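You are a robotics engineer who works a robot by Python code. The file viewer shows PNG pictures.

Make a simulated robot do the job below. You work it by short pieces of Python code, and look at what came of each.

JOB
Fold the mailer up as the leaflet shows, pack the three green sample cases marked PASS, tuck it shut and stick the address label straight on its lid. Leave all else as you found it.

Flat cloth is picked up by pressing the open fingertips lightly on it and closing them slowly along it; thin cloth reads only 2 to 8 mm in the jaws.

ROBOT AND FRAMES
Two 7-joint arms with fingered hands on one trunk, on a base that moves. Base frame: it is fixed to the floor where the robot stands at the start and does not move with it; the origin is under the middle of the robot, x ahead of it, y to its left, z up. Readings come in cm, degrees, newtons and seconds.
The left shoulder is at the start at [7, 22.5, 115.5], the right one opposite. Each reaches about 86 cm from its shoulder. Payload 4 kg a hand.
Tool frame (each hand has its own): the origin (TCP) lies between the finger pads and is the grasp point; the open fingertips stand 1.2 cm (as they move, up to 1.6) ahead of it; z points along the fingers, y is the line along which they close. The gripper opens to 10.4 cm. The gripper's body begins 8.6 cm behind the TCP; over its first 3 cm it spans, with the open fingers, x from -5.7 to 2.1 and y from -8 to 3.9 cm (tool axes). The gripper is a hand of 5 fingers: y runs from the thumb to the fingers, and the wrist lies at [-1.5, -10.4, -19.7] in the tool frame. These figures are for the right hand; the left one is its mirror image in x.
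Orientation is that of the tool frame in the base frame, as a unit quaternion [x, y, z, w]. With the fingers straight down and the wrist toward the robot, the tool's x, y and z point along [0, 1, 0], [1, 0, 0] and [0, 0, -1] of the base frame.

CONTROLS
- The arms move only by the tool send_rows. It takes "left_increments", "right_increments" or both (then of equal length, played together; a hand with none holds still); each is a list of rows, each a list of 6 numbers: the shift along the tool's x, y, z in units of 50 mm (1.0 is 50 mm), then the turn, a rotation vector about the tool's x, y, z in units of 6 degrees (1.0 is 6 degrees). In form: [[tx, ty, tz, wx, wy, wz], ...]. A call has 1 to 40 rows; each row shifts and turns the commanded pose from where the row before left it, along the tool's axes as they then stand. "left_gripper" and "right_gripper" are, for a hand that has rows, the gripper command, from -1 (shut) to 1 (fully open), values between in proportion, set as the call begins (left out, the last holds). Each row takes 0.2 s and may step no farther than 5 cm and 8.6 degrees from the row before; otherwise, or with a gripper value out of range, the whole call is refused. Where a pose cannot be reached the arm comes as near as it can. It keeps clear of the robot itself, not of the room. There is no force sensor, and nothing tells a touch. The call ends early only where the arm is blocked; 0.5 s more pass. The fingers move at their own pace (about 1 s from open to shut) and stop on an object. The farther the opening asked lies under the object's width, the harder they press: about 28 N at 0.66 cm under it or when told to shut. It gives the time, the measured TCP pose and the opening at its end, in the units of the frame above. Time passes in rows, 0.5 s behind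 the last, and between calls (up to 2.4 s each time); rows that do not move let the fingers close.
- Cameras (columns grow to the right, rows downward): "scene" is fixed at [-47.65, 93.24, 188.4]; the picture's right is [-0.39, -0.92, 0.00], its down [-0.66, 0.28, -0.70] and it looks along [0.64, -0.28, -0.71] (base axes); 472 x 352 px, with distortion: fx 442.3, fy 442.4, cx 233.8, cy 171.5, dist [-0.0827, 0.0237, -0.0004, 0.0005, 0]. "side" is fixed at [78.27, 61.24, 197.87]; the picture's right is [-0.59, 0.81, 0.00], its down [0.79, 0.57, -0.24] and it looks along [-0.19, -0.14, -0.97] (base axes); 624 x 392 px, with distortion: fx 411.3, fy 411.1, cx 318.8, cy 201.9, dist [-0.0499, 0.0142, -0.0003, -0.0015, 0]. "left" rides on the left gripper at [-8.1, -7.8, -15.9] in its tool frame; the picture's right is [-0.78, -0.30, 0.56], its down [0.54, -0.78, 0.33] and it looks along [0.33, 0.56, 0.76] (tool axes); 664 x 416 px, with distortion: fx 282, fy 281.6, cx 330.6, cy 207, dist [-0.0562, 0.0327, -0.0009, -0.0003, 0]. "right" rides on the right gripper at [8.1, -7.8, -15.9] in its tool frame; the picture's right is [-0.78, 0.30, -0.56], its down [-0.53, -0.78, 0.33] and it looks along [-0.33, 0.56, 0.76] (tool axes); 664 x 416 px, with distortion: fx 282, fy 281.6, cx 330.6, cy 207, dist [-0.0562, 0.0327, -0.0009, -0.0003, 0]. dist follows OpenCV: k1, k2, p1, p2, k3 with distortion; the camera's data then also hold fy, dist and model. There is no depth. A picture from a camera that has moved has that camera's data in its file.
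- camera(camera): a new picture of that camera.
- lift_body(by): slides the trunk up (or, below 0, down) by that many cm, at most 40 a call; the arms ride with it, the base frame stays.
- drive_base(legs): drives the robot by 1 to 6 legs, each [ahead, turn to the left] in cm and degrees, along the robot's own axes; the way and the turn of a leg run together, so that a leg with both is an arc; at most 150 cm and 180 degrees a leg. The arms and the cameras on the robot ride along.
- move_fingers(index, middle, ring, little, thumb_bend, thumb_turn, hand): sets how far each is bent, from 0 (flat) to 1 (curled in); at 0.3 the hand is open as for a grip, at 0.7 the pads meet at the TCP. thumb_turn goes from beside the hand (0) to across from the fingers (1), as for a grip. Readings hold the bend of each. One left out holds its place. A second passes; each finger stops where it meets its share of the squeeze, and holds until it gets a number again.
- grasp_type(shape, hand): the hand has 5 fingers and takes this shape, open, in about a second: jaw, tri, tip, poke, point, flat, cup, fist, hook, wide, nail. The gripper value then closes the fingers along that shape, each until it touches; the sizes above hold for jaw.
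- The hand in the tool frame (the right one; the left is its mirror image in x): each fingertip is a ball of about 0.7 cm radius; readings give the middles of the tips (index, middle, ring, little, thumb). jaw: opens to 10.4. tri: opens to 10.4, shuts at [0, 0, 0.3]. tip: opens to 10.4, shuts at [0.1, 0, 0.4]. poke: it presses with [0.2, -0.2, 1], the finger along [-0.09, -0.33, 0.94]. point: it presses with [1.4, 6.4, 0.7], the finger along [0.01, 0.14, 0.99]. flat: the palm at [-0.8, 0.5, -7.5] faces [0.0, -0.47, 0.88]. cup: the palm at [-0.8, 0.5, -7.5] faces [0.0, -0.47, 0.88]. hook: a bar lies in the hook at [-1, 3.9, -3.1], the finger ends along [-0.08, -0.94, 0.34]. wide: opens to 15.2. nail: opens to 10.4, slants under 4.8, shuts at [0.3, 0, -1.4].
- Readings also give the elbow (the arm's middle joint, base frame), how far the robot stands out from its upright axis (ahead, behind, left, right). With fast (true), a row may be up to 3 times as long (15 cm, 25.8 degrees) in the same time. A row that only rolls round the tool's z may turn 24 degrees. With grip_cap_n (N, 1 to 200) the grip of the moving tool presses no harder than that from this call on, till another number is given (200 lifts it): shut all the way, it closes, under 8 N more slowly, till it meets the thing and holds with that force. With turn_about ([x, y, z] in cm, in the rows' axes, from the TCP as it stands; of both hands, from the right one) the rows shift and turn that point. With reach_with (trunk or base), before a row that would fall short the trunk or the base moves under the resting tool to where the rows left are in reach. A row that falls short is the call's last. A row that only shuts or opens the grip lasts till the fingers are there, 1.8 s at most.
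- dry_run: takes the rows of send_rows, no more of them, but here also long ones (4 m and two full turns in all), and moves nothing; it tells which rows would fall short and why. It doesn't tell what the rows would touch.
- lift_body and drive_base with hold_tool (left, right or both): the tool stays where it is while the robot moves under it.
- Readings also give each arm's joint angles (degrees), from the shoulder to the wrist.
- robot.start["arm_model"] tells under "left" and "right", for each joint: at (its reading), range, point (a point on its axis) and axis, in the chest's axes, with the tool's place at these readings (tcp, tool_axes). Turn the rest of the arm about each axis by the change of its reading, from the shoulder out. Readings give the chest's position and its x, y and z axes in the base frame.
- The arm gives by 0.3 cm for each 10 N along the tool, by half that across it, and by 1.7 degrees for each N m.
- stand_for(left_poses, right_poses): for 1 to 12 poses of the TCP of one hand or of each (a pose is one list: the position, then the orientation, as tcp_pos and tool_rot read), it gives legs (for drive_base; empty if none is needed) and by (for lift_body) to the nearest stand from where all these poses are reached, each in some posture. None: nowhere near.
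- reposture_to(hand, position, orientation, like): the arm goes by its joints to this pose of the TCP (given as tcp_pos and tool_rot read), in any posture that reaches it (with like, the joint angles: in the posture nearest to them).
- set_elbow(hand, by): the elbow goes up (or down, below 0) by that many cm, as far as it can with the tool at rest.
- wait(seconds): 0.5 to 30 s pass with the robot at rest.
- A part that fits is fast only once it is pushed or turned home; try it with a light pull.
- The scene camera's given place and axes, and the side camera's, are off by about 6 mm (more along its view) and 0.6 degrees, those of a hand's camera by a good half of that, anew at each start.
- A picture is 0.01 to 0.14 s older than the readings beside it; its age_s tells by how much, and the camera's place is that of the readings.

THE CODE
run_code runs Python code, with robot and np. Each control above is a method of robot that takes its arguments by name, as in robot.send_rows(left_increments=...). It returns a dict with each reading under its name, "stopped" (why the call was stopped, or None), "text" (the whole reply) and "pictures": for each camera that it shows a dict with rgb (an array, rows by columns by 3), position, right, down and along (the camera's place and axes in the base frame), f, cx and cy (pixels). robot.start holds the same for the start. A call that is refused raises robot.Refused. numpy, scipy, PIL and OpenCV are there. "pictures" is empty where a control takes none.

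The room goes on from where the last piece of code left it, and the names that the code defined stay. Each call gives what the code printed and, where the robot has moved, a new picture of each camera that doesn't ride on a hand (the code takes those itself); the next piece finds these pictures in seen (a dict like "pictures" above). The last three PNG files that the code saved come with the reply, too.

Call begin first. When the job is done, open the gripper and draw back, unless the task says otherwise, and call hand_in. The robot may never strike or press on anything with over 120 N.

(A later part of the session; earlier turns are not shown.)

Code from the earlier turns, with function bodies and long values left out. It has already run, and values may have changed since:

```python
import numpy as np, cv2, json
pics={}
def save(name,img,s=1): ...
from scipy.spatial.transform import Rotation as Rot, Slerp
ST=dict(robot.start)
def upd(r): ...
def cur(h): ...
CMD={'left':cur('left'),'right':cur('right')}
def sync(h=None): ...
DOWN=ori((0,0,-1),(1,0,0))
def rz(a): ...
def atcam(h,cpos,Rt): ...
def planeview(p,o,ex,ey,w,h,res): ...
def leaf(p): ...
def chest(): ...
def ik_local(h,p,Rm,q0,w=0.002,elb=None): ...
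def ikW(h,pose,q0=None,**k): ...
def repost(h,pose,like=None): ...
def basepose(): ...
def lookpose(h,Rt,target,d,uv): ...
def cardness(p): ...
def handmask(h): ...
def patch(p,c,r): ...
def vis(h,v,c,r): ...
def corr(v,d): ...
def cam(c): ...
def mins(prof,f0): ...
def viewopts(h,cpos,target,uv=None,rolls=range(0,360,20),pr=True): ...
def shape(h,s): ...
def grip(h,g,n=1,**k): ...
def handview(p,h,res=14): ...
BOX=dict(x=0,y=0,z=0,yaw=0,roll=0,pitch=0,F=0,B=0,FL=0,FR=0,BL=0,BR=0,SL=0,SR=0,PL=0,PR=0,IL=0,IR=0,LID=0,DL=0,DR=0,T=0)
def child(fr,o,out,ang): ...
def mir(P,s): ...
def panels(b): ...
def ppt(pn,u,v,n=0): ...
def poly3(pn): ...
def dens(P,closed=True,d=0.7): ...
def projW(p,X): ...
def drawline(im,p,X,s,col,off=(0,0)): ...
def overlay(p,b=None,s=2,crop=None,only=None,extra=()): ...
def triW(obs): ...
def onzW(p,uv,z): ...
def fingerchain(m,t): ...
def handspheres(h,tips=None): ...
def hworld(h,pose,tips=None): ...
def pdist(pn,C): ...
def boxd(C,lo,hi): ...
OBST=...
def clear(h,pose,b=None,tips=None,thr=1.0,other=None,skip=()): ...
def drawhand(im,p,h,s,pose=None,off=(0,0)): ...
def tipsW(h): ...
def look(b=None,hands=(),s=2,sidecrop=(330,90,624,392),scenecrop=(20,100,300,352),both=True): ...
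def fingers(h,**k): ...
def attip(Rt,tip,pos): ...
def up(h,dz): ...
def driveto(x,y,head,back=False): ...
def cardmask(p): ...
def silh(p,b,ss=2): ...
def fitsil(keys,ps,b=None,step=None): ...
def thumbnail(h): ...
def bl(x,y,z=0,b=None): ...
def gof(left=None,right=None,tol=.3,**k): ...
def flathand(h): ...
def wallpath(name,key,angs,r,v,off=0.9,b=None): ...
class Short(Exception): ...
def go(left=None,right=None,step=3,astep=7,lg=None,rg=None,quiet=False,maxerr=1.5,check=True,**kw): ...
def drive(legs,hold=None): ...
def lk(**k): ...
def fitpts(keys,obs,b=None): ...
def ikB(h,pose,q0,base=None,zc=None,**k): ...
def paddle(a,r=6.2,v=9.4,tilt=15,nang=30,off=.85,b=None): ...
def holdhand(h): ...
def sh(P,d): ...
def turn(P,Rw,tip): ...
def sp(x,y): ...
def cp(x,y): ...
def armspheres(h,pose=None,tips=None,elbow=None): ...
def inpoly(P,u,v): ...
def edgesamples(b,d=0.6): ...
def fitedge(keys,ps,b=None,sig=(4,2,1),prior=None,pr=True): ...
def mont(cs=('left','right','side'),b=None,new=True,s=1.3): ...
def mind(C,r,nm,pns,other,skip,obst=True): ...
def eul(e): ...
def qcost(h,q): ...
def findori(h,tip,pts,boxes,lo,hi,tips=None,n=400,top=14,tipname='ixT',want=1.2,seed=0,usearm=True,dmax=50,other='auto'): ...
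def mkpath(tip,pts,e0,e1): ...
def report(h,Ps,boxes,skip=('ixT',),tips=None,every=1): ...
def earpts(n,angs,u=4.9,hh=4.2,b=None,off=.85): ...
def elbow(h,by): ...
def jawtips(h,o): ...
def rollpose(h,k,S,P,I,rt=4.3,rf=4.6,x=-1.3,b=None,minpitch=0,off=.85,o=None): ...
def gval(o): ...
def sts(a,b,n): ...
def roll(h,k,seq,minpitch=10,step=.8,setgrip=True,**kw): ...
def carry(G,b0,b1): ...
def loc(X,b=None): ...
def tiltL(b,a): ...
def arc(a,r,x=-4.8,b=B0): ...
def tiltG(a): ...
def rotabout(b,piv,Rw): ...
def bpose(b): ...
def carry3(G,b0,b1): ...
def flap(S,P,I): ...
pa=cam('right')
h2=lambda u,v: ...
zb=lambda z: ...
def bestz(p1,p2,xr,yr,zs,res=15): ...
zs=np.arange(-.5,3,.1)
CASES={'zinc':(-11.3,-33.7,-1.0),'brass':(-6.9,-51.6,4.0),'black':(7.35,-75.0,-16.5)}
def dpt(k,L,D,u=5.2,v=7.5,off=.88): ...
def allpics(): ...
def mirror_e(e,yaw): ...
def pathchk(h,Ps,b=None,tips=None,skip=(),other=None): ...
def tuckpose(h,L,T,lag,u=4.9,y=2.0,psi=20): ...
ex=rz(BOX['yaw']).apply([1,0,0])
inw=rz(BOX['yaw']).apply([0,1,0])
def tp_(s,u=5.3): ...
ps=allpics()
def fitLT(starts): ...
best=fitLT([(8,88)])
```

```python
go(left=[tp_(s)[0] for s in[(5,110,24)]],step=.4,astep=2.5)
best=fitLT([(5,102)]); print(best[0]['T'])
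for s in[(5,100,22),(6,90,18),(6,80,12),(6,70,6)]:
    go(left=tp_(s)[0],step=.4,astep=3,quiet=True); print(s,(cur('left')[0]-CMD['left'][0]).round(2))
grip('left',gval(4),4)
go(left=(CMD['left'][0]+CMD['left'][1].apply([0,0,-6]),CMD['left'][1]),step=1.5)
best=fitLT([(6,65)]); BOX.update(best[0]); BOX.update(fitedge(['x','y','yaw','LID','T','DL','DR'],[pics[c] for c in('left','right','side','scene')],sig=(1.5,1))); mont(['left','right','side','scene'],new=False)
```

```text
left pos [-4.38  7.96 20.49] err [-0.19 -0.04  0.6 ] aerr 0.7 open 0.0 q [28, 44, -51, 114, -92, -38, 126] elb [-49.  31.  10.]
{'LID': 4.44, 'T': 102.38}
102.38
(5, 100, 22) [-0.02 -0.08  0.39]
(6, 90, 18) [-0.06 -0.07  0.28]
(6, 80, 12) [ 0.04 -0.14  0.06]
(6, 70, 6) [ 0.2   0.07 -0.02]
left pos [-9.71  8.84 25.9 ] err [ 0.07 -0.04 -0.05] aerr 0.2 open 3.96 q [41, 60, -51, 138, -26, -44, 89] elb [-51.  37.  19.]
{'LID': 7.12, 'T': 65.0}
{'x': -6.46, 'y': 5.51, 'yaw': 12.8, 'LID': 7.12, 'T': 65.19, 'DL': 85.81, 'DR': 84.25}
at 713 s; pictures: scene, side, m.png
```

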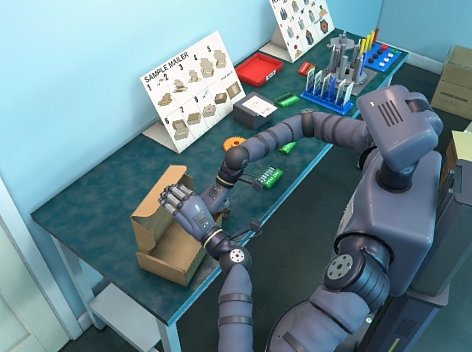

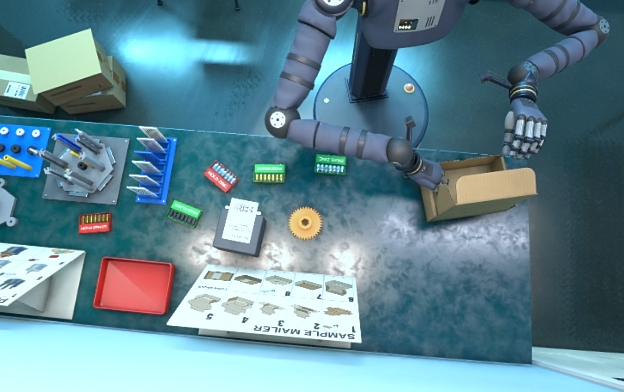

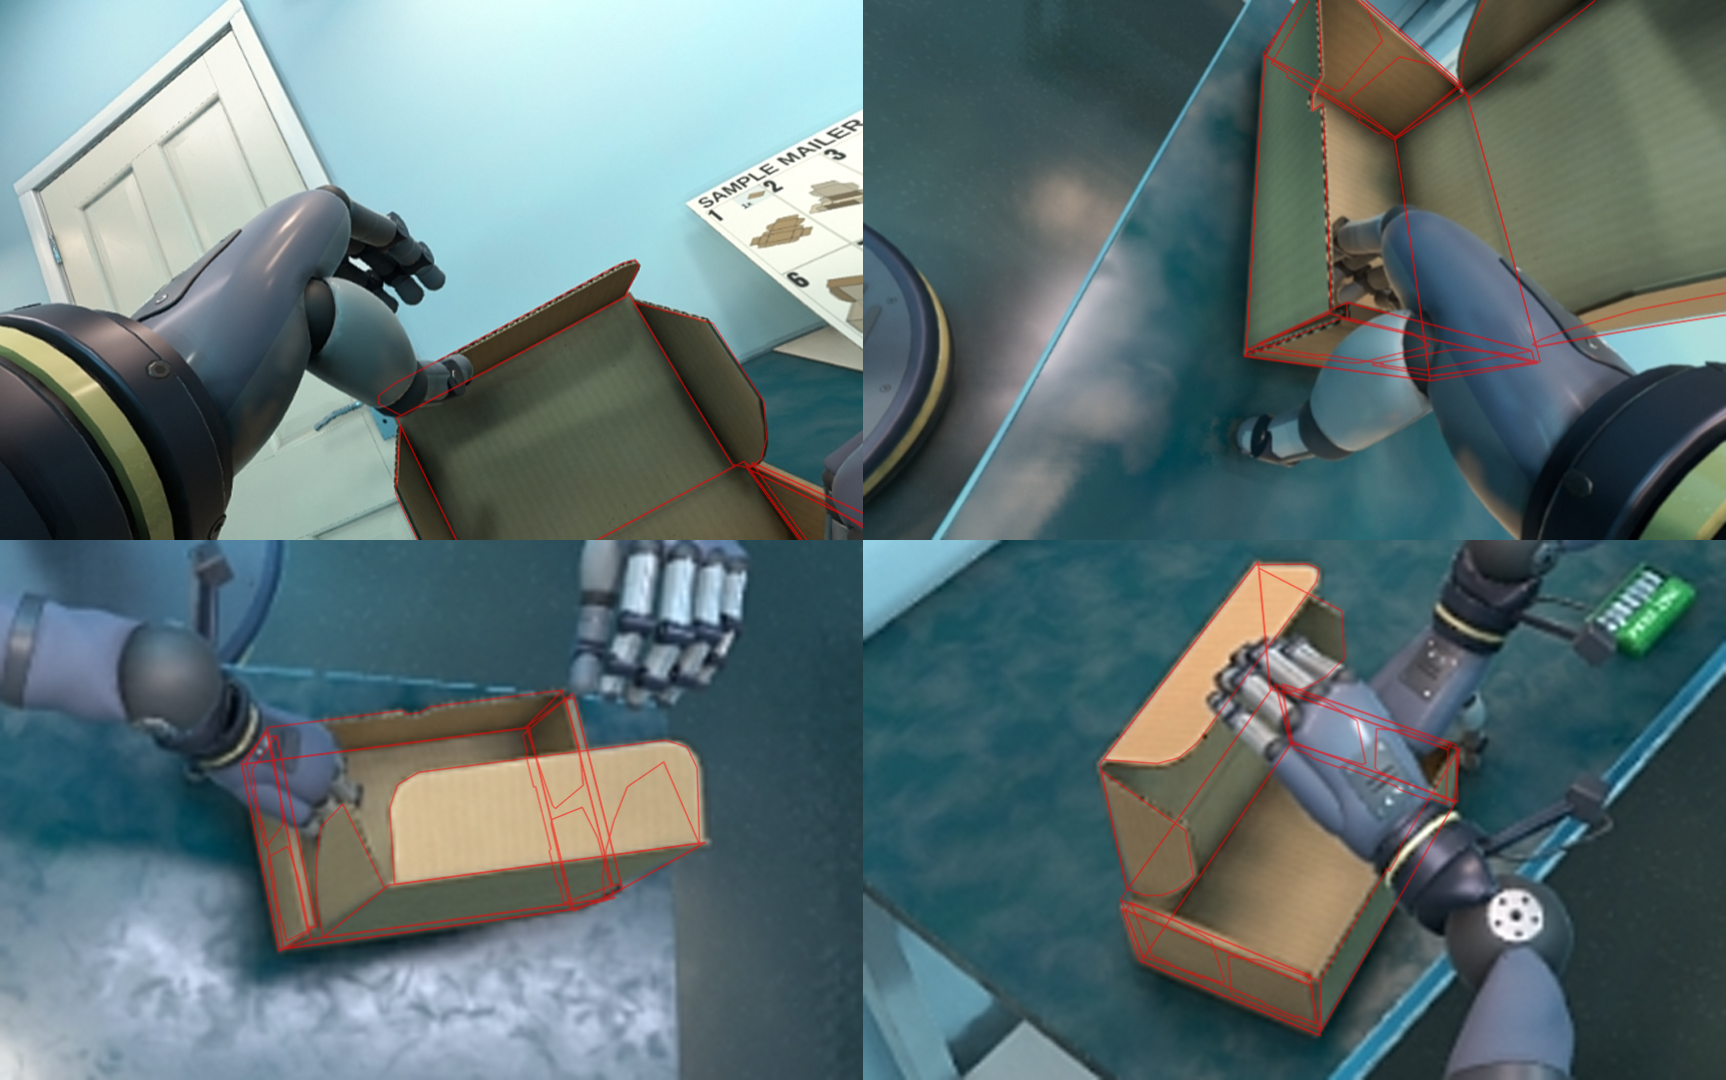

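```python
go(left=[(bl(-12,14,26),CMD['left'][1]),(bl(-8,27,20),rz(-25)*DOWN)],quiet=True)
go(right=[up('right',2),sh(CMD['right'],-1*ex+(0,0,6)),sh(CMD['right'],-4*ex+(0,0,12))],step=1.5)
shape('right','tri'); grip('right',gval(7.2),3); TT7=np.array(ST['right_fingertips']); print(TT7)
grip('right',gval(5.2),3); TT5=np.array(ST['right_fingertips']); print(TT5); grip('right',gval(7.4),3)
for zc in(111,118,124):
    print(zc,[(lambda r:(round(r[1],2),r[0].round().astype(int).tolist()))(ikB('right',P,[40,50,-45,110,50,-70,20],None,zc,w=1e-3)) for P in [(np.array([c[0],c[1],1.]),rz(c[2])*DOWN) for c in CASES.values()]+[(bl(.3,0,1),rz(BOX['yaw'])*DOWN)]])
PB=(bl(0.2,0.5,1.1),rz(BOX['yaw'])*DOWN); print(clear('right',PB,BOX,TT7,thr=2),clear('right',sh(PB,(0,0,8)),BOX,TT7,thr=2)); print(ST['chest position'])
```

```text
left hand would fall short: row 3, 4, 5 (row 3: joint 4 at its end (1 is at the shoulder); short by 2.9 cm and 0.0 degrees; another posture of the arm reaches the last pose; with reach_with the robot looks for a place from which the rows are in reach)
left fingertips at the last pose, as now bent (base frame): [[6.4, 91.2, 99.9], [6.2, 92.9, 99.9], [6.1, 94.5, 100.3], [6.1, 96.0, 101.5], [0.9, 91.2, 100.0]]
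Traceback (most recent call last):
  File "code139", line 1, in <module>
    go(left=[(bl(-12,14,26),CMD['left'][1]),(bl(-8,27,20),rz(-25)*DOWN)],quiet=True)
    ~~^^^^^^^^^^^^^^^^^^^^^^^^^^^^^^^^^^^^^^^^^^^^^^^^^^^^^^^^^^^^^^^^^^^^^^^^^^^^^^
  File "code36", line 11, in go
    if 'every row is in reach' not in d['text']: print(d['text']); raise Short('dry run')
                                                                   ^^^^^^^^^^^^^^^^^^^^^^
Short: dry run
at 713 s; pictures: scene, side
```

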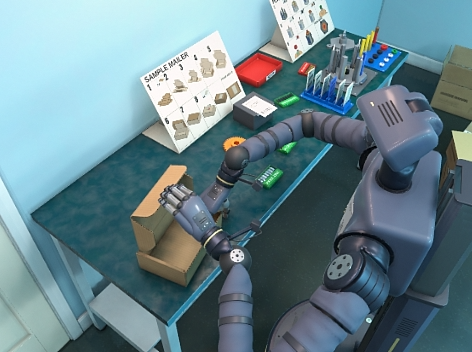

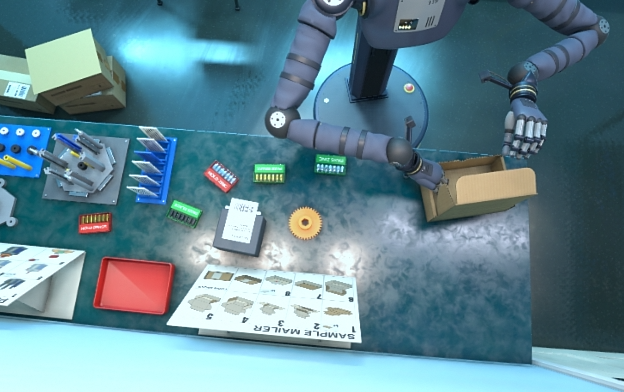

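```python
pl=[(bl(-4.5,17,27),Rot.from_rotvec(inw*np.radians(20))*CMD['left'][1]),(bl(-6,27,20),rz(-25)*DOWN)]
if pathchk('left',pl)>1.5: go(left=pl,quiet=True)
go(right=[up('right',2),sh(CMD['right'],-1*ex+(0,0,6)),sh(CMD['right'],-4*ex+(0,0,12))],step=1.5)
shape('right','tri'); grip('right',gval(7.2),3); TT7=np.array(ST['right_fingertips']); print(TT7)
grip('right',gval(5.2),3); TT5=np.array(ST['right_fingertips']); print(TT5); grip('right',gval(7.4),3)
for zc in(111,118,124):
    print(zc,[(lambda r:(round(r[1],2),r[0].round().astype(int).tolist()))(ikB('right',P,[40,50,-45,110,50,-70,20],None,zc,w=1e-3)) for P in [(np.array([c[0],c[1],1.]),rz(c[2])*DOWN) for c in CASES.values()]+[(bl(.3,0,1),rz(BOX['yaw'])*DOWN)]])
PB=(bl(0.2,0.5,1.1),rz(BOX['yaw'])*DOWN); print(clear('right',PB,BOX,TT7,thr=2),clear('right',sh(PB,(0,0,8)),BOX,TT7,thr=2)); print(ST['chest position'])
```

```text
left min (3.78, 'T', 'riT') at 0 of 20
right pos [-13.4   -7.16  12.44] err [ 0.09 -0.2   0.04] aerr 0.5 open 7.99 q [71, 35, -65, 116, 76, -72, 8] elb [-15. -47.  23.]
[[ 0.85  4.26  0.42]
 [-0.85  4.22  0.4 ]
 [-2.42 -0.75 -5.59]
 [-3.54 -0.77 -6.16]
 [-0.01 -4.48  0.25]]
[[ 0.87  3.33  0.39]
 [-0.88  3.32  0.42]
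 [-2.42 -0.72 -5.56]
 [-3.64 -0.93 -6.27]
 [ 0.02 -3.39  0.31]]
111 [(np.float64(0.0), [18, 66, -35, 141, 27, -88, 73]), (np.float64(0.0), [-16, 40, 32, 124, 43, -83, 10]), (np.float64(0.0), [29, 83, -40, 65, 81, -42, 14]), (np.float64(0.0), [52, -2, -62, 86, 12, -96, 64])]
118 [(np.float64(0.0), [7, 61, -36, 134, 15, -80, 73]), (np.float64(0.0), [32, 96, -71, 118, 30, -32, 73]), (np.float64(0.0), [21, 75, -31, 58, 76, -38, 11]), (np.float64(0.0), [46, -2, -64, 81, 6, -88, 65])]
124 [(np.float64(0.0), [0, 55, -36, 126, 7, -73, 71]), (np.float64(0.0), [17, 89, -62, 111, 17, -30, 82]), (np.float64(0.0), [20, 66, -26, 49, 73, -35, 3]), (np.float64(0.0), [41, -3, -65, 74, 2, -79, 66])]
{'table': ('ixT', 0.2), 'base': ('ixT', -0.0), 'F': ('th', 1.9), 'B': ('mi', 1.3)} {'LID': ('mi', 1.3)}
[-4.32, 32.06, 111.28]
at 723 s; pictures: scene, side
```

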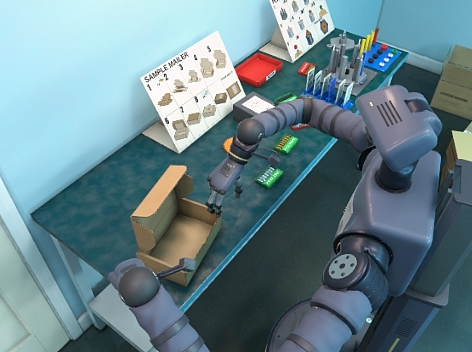

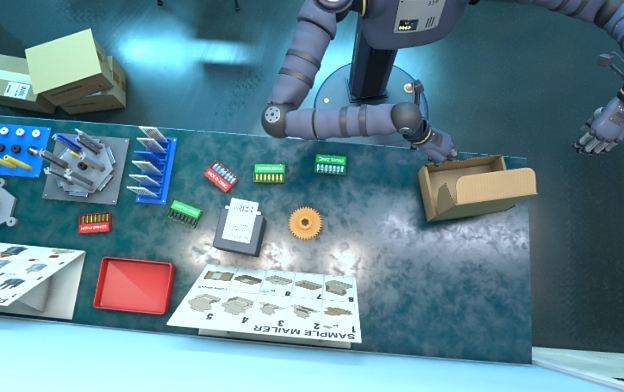

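```python
r=upd(robot.lift_body(by=7)); sync()
def casebox(c,z0=-.2,t=1.0):
    R_=rz(c[2]); P=np.array([[2.7,4.5],[2.7,-4.5],[-2.7,-4.5],[-2.7,4.5],[2.7,4.5]])
    return [dens(np.array([np.array([c[0],c[1],z])+R_.apply([x,y,0]) for x,y in P])) for z in(z0,z0+t)]
def casepose(c,z): return (np.array([c[0],c[1],z]),rz(c[2])*DOWN)
c=CASES['zinc']
gof(right=[(np.array([-10,-20,17.]),rz(40)*DOWN),casepose(c,10)]); p1=cam('right')
gof(right=casepose(c,4),step=1.5); p2=cam('right')
save('z.png',np.hstack([overlay(p1,None,4,(180,140,400,380),extra=casebox(c)),overlay(p2,None,4,(180,140,400,380),extra=casebox(c))]))
print(bestz(p1,pa,(-13.6,-11.8),(-37,-30),zs),bestz(p2,pa,(-13.6,-11.8),(-33,-30),zs))
```

```text
right pos [-11.38 -33.84  10.19] err [-0.08 -0.14  0.19] aerr 0.3 open 7.3 q [47, 75, -65, 142, 33, -83, 84] elb [-29. -65.  32.]
right pos [-11.3  -33.85   4.1 ] err [ 0.   -0.15  0.1 ] aerr 0.4 open 7.3 q [40, 72, -70, 137, 22, -78, 87] elb [-29. -65.  29.]
(np.float64(1.1999999999999997), np.float64(0.9433922261719501)) (np.float64(0.8999999999999997), np.float64(0.8457511275453453))
at 729 s; pictures: scene, side, z.png
```

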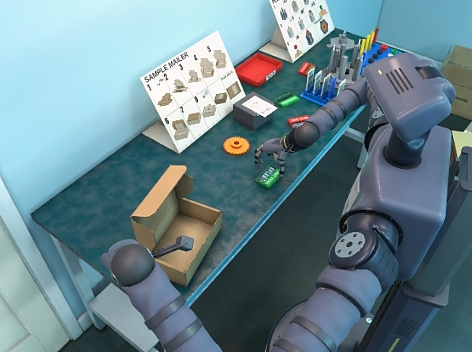

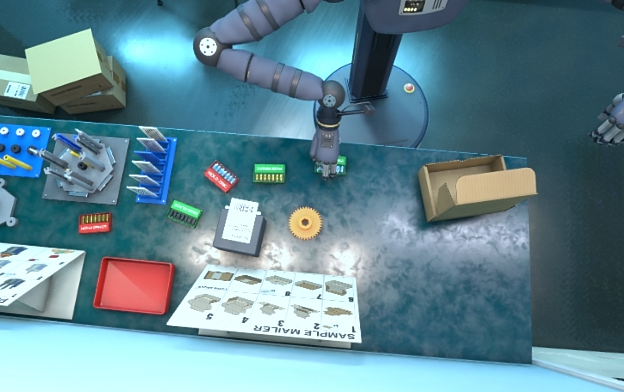

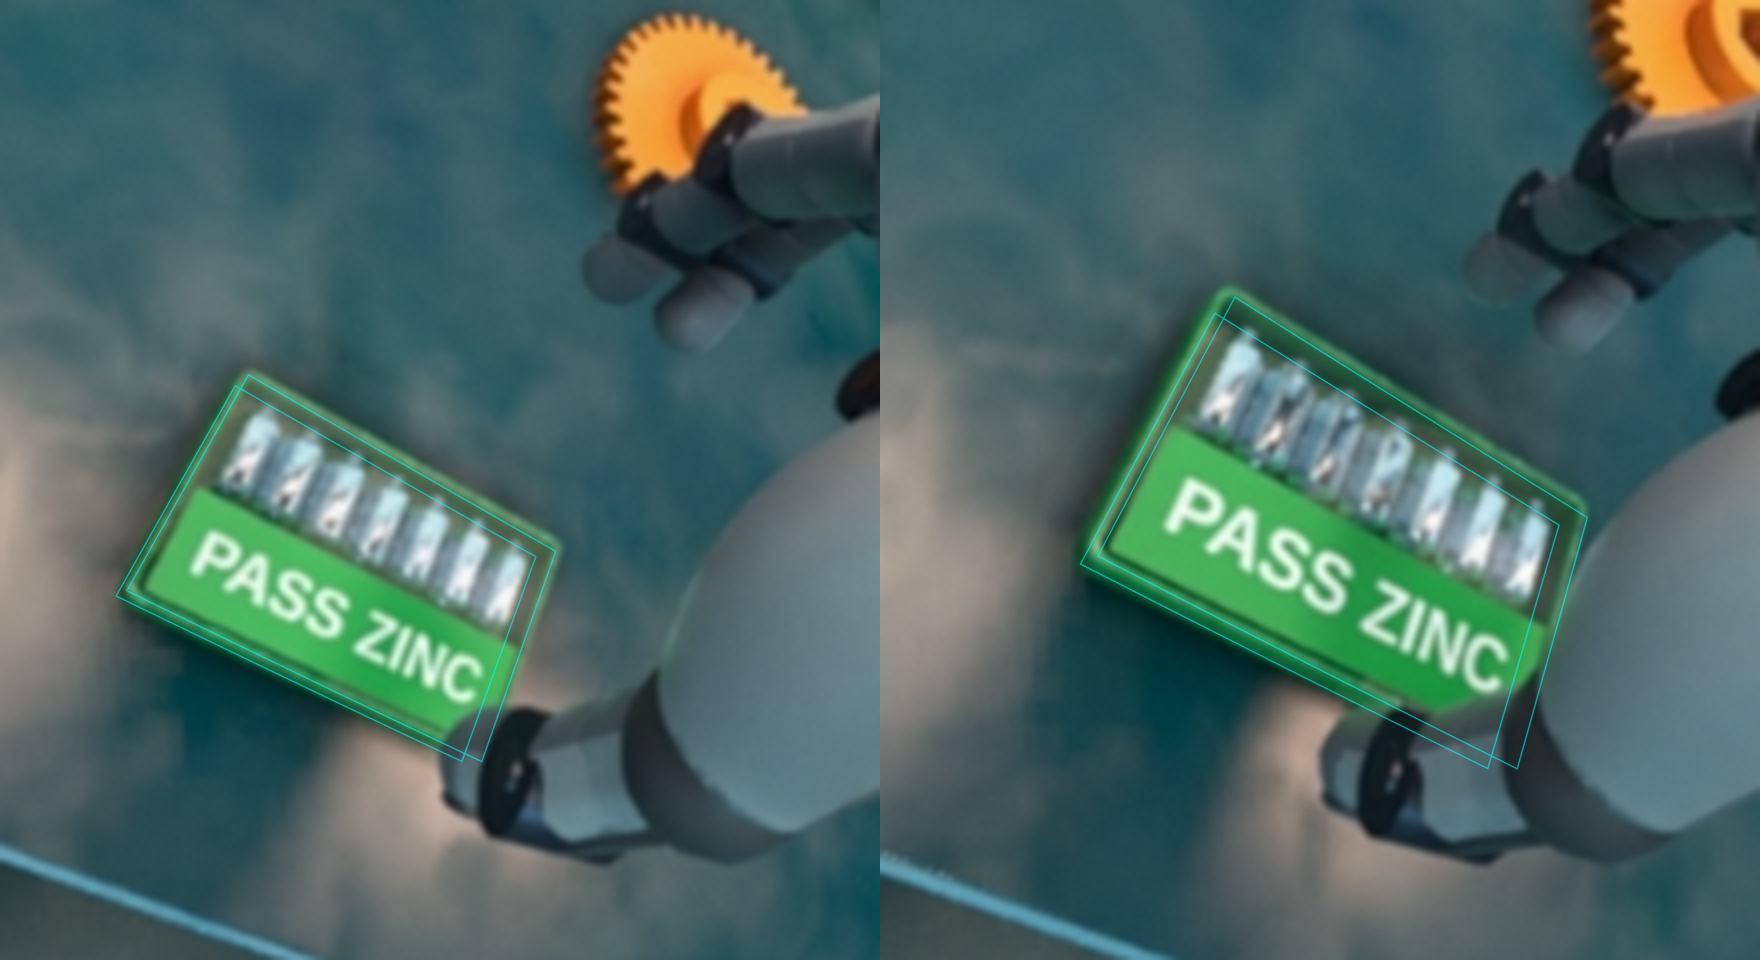

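```python
def pick(c):
    go(right=casepose(c,1.0),step=.8); print(tipsW('right')[[0,1,4]].round(2).tolist())
    grip('right',-1,4,grip_cap_n=14); print('opening',ST['right_opening'])
    go(right=up('right',3),step=.6,quiet=True); go(right=up('right',8),step=1.5); print('opening',ST['right_opening'])
CASES['zinc']=(-11.2,-33.6,-1.0); pick(CASES['zinc'])
def heldbox(t=1.3):
    p,R_=cur('right'); P=np.array([[4.6,2.75],[-4.6,2.75],[-4.6,-2.75],[4.6,-2.75],[4.6,2.75]])
    return [dens(np.array([p+R_.apply([x,y,z]) for x,y in P])) for z in(1.2,1.2-t)]
save('z.png',overlay(cam('right'),None,4,(180,140,400,380),extra=heldbox()))
```

```text
right pos [-11.25 -33.64   1.12] err [-0.05 -0.04  0.12] aerr 0.3 open 7.3 q [40, 70, -75, 134, 18, -75, 90] elb [-29. -64.  28.]
[[-6.87, -32.86, 0.74], [-6.92, -34.62, 0.74], [-15.76, -33.54, 0.78]]
opening 4.9
right pos [-11.35 -33.68  12.26] err [-0.15 -0.08  0.26] aerr 0.3 open 4.8 q [51, 75, -64, 143, 38, -86, 83] elb [-29. -65.  32.]
opening 4.8
at 735 s; pictures: scene, side, z.png
```

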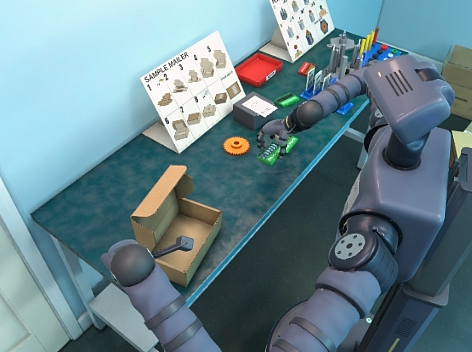

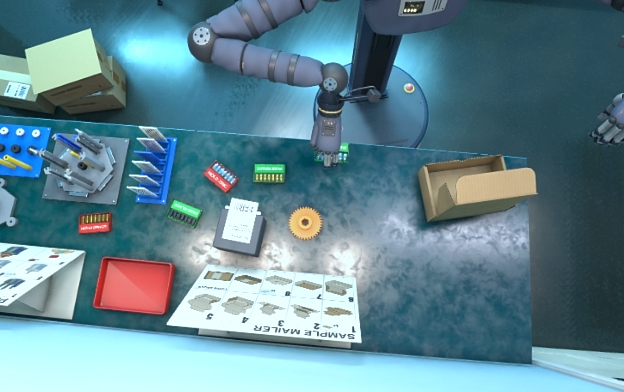

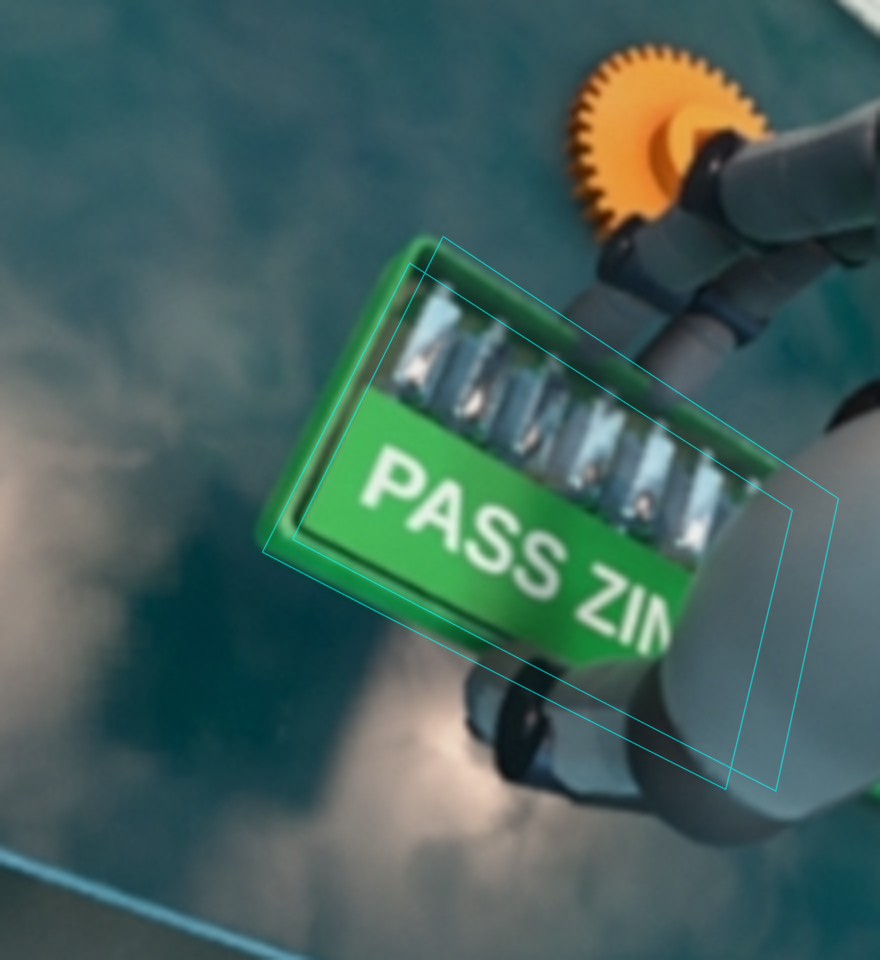

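```python
def place(zrel,x=0.2,y=0.3):
    Rb=rz(BOX['yaw'])*DOWN
    pr=[(bl(-9,-12,13),Rb),(bl(-6,y,12.5),Rb),(bl(x-1,y,10.5),Rb),(bl(x,y,7),Rb)]
    if pathchk('right',pr)<1: raise Short('path')
    gof(right=pr,step=2); print('opening',ST['right_opening'])
    go(right=(bl(x,y,zrel+.6),Rb),step=1,quiet=True); e0=(cur('right')[0]-CMD['right'][0])
    print(e0.round(2))
    for i in range(2):
        go(right=up('right',-.35),step=.35,quiet=True); print(round(CMD['right'][0][2],2),cur('right')[0][2].round(2),ST['right_opening'])
    return cam('right')
p=place(1.25)
save('z.png',overlay(p,BOX,2,extra=heldbox()))
```

```text
right min (1.85, 'LID', 'mi') at 32 of 33
right pos [-6.31  5.87  7.22] err [0.02 0.02 0.22] aerr 0.1 open 4.8 q [66, 3, -81, 85, 29, -89, 80] elb [-16. -29.  25.]
opening 4.8
[ 0.1  -0.13  0.06]
1.5 1.58 4.86
1.15 1.29 4.85
at 744 s; pictures: scene, side, z.png
```

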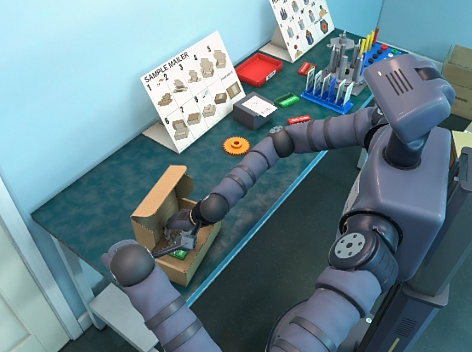

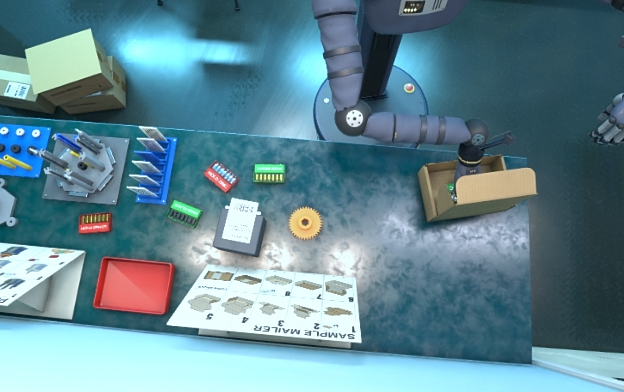

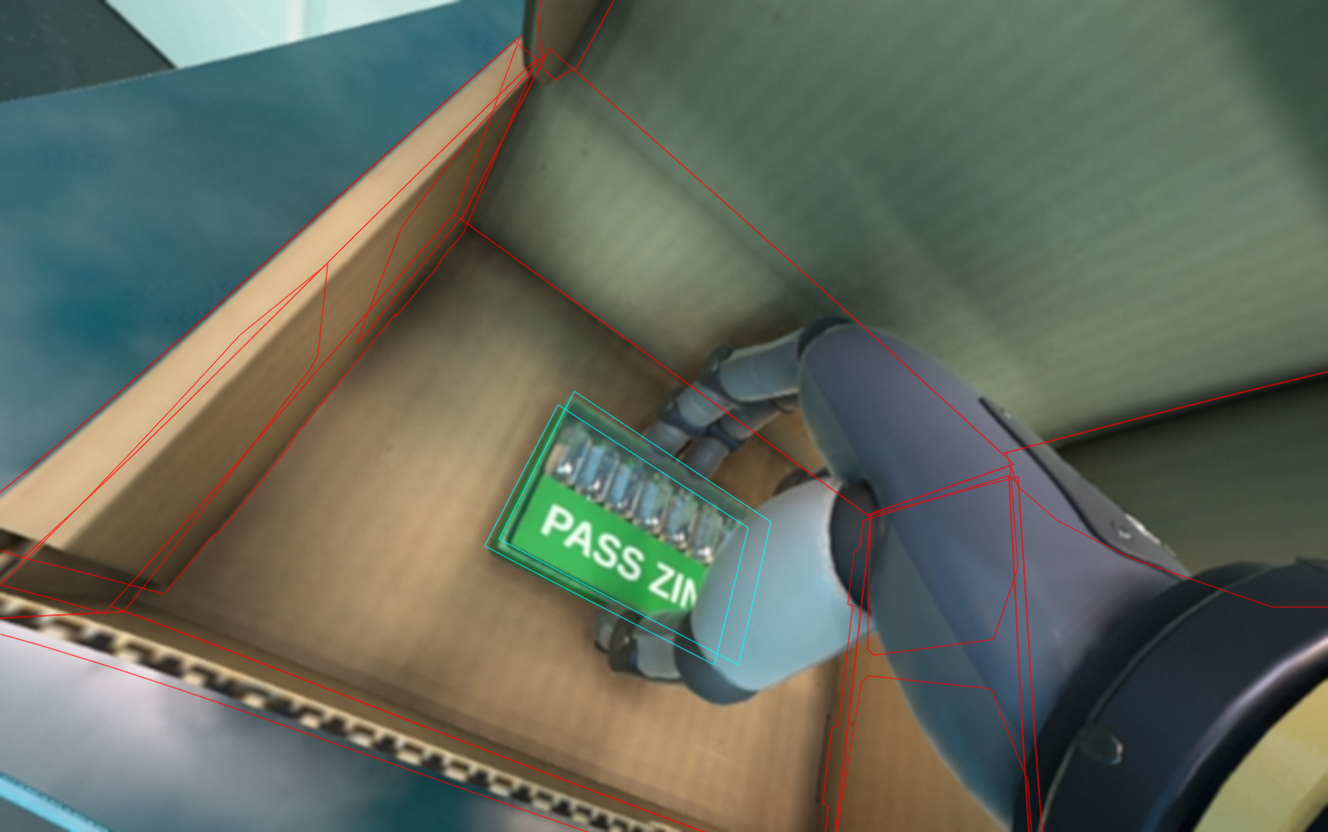

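```python
def release(x=0.2,y=0.3):
    Rb=rz(BOX['yaw'])*DOWN
    go(right=up('right',-.1),quiet=True); grip('right',gval(6.8),4)
    go(right=[(bl(x,y,7),Rb),(bl(x-1,y,10.5),Rb)],step=1.2,quiet=True); p=cam('right')
    go(right=[(bl(-6,y,12.5),Rb),(bl(-8,-12,13),Rb)],step=2.5,quiet=True,rg=gval(7.4)); return p
pz=release()
c=CASES['brass']
gof(right=[(np.array([-7,-30,13.]),rz(8)*DOWN),casepose(c,11)],quiet=True); p1=cam('right')
gof(right=casepose(c,4),step=1.5); p2=cam('right')
cb=tuple(bl(.2,.3)[:2])+(BOX['yaw'],)
save('z.png',np.hstack([overlay(pz,None,4,(180,140,400,380),extra=casebox(cb,0,1.3)),overlay(p2,None,4,(180,140,400,380),extra=casebox(c,-.2,1.3))]))
```

```text
right pos [ -6.96 -51.74   4.35] err [-0.06 -0.14  0.35] aerr 0.0 open 7.32 q [57, 99, -89, 120, 39, -35, 63] elb [-39. -69.  40.]
at 755 s; pictures: scene, side, z.png
```

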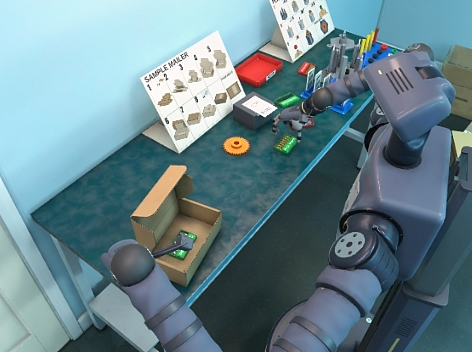

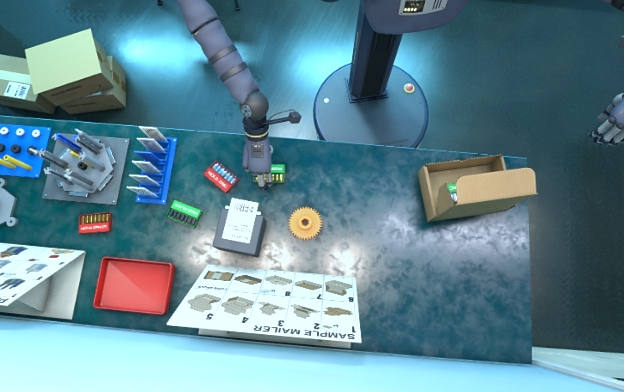

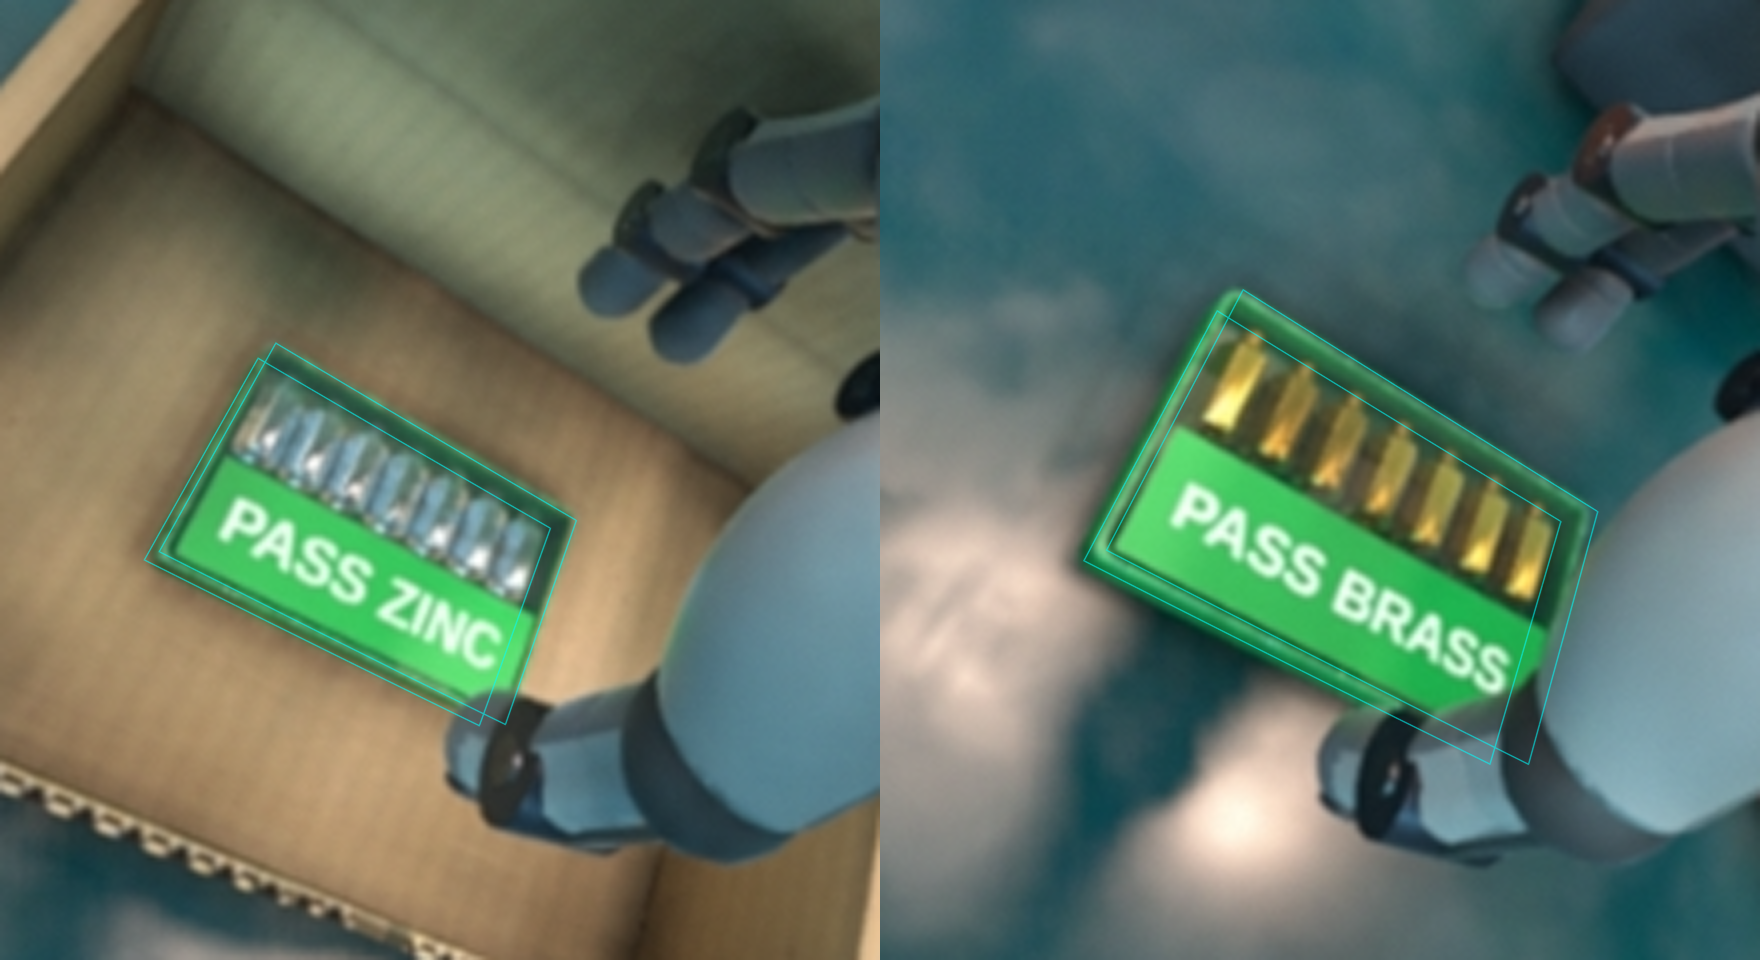

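```python
def pick(c):
    e=cur('right')[0]-CMD['right'][0]
    go(right=sh(casepose(c,1.6),-e),step=.8,quiet=True); e=cur('right')[0]-CMD['right'][0]
    go(right=sh(casepose(c,1.03),-e),step=.5); print(tipsW('right')[[0,1,4]].round(2).tolist())
    grip('right',-1,4,grip_cap_n=14); print('opening',ST['right_opening'],cur('right')[0])
    go(right=up('right',3),step=.6,quiet=True); go(right=up('right',9),step=1.5,quiet=True); print('opening',ST['right_opening'])
    if not 4.3<ST['right_opening']<5.6: raise Short('grip')
pick((-6.9,-51.5,4.0)); p1=cam('right'); i1=overlay(p1,None,4,(180,140,400,380),extra=heldbox())
go(right=(np.array([-8,-32,13.]),rz(8)*DOWN),quiet=True)
p=place(2.55)
save('z.png',np.hstack([i1,overlay(p,None,4,(180,140,400,380),extra=heldbox())]))
```

```text
right pos [ -6.85 -51.35   0.97] err [ 0.07 -0.01  0.21] aerr 0.0 open 7.32 q [55, 95, -92, 118, 30, -33, 71] elb [-38. -69.  39.]
[[-2.5, -50.08, 0.59], [-2.39, -51.92, 0.57], [-11.35, -51.72, 0.7]]
opening 4.9 [ -6.81 -51.35   1.02]
opening 4.9
right min (1.94, 'LID', 'mi') at 32 of 33
right pos [-6.3   5.82  7.09] err [ 0.03 -0.02  0.09] aerr 0.2 open 4.84 q [69, 3, -84, 85, 32, -88, 82] elb [-15. -29.  26.]
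opening 4.84
[ 0.16 -0.03  0.03]
2.8 2.89 4.84
2.45 2.61 4.84
at 772 s; pictures: scene, side, z.png
```

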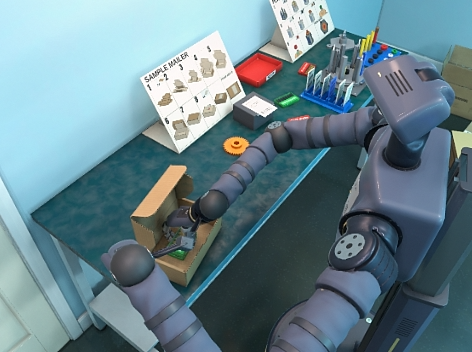

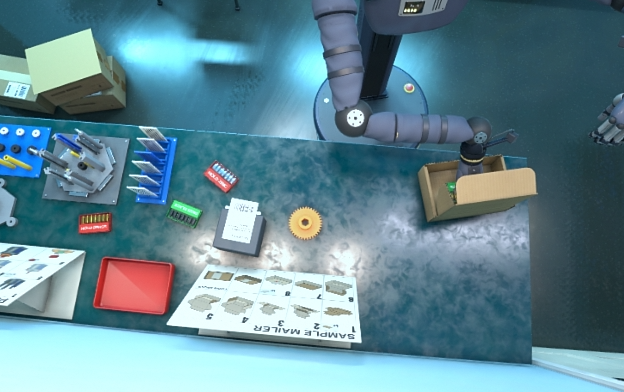

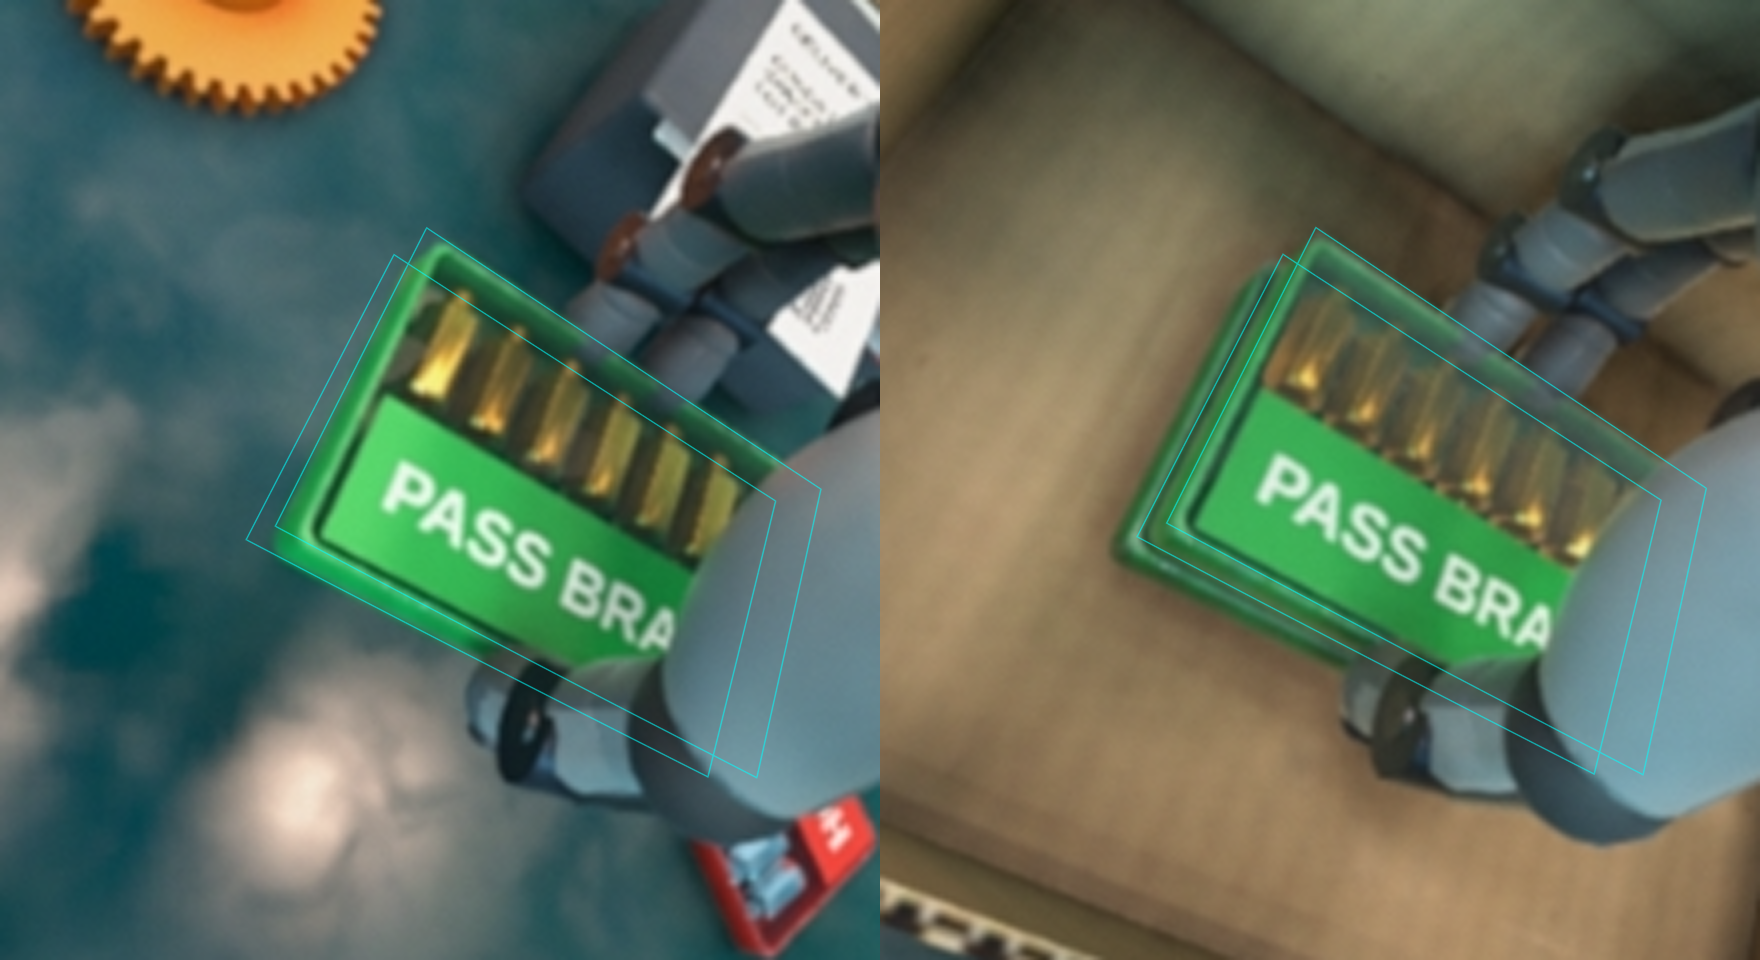

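```python
go(right=up('right',-.2),quiet=True); print(round(CMD['right'][0][2],2),cur('right')[0][2].round(2))
pz=release()
c=CASES['black']; OBST['rack']=((-15,-92,0),(5.3,-80.8,2)); OBST['cards']=((-15,-92,0),(5,-82.8,11.5)); OBST['disp']=((2.5,-64.5,0),(18.5,-50.5,7.5)); OBST.pop('zinc'); OBST.pop('brass'); OBST['hold']=((-9.6,-71,0),(.2,-60.3,1.2))
pr=[(np.array([-5,-35,15.]),rz(5)*DOWN),casepose(c,14),casepose(c,4)]
print(pathchk('right',pr),clear('right',casepose(c,1),BOX,thr=3))
gof(right=pr[:2],quiet=True); gof(right=pr[2],step=1.5); p2=cam('right')
save('z.png',np.hstack([overlay(pz,None,4,(180,140,400,380),extra=casebox(cb,1.3,1.3)),overlay(p2,None,4,(180,140,400,380),extra=casebox(c,-.2,1.3))]))
```

```text
2.25 2.59
right min (2.34, 'cards', 'palm') at 53 of 54
2.34 {'table': ('miT', 0.1), 'rack': ('li', 2.9), 'cards': ('palm', 1.9), 'hold': ('th', 2.9)}
refix ['right']
right pos [  7.31 -75.29   3.79] err [-0.04 -0.29 -0.21] aerr 0.4 open 7.49 q [48, 81, -67, 60, 87, -34, 13] elb [-31. -67.  34.]
at 787 s; pictures: scene, side, z.png
```

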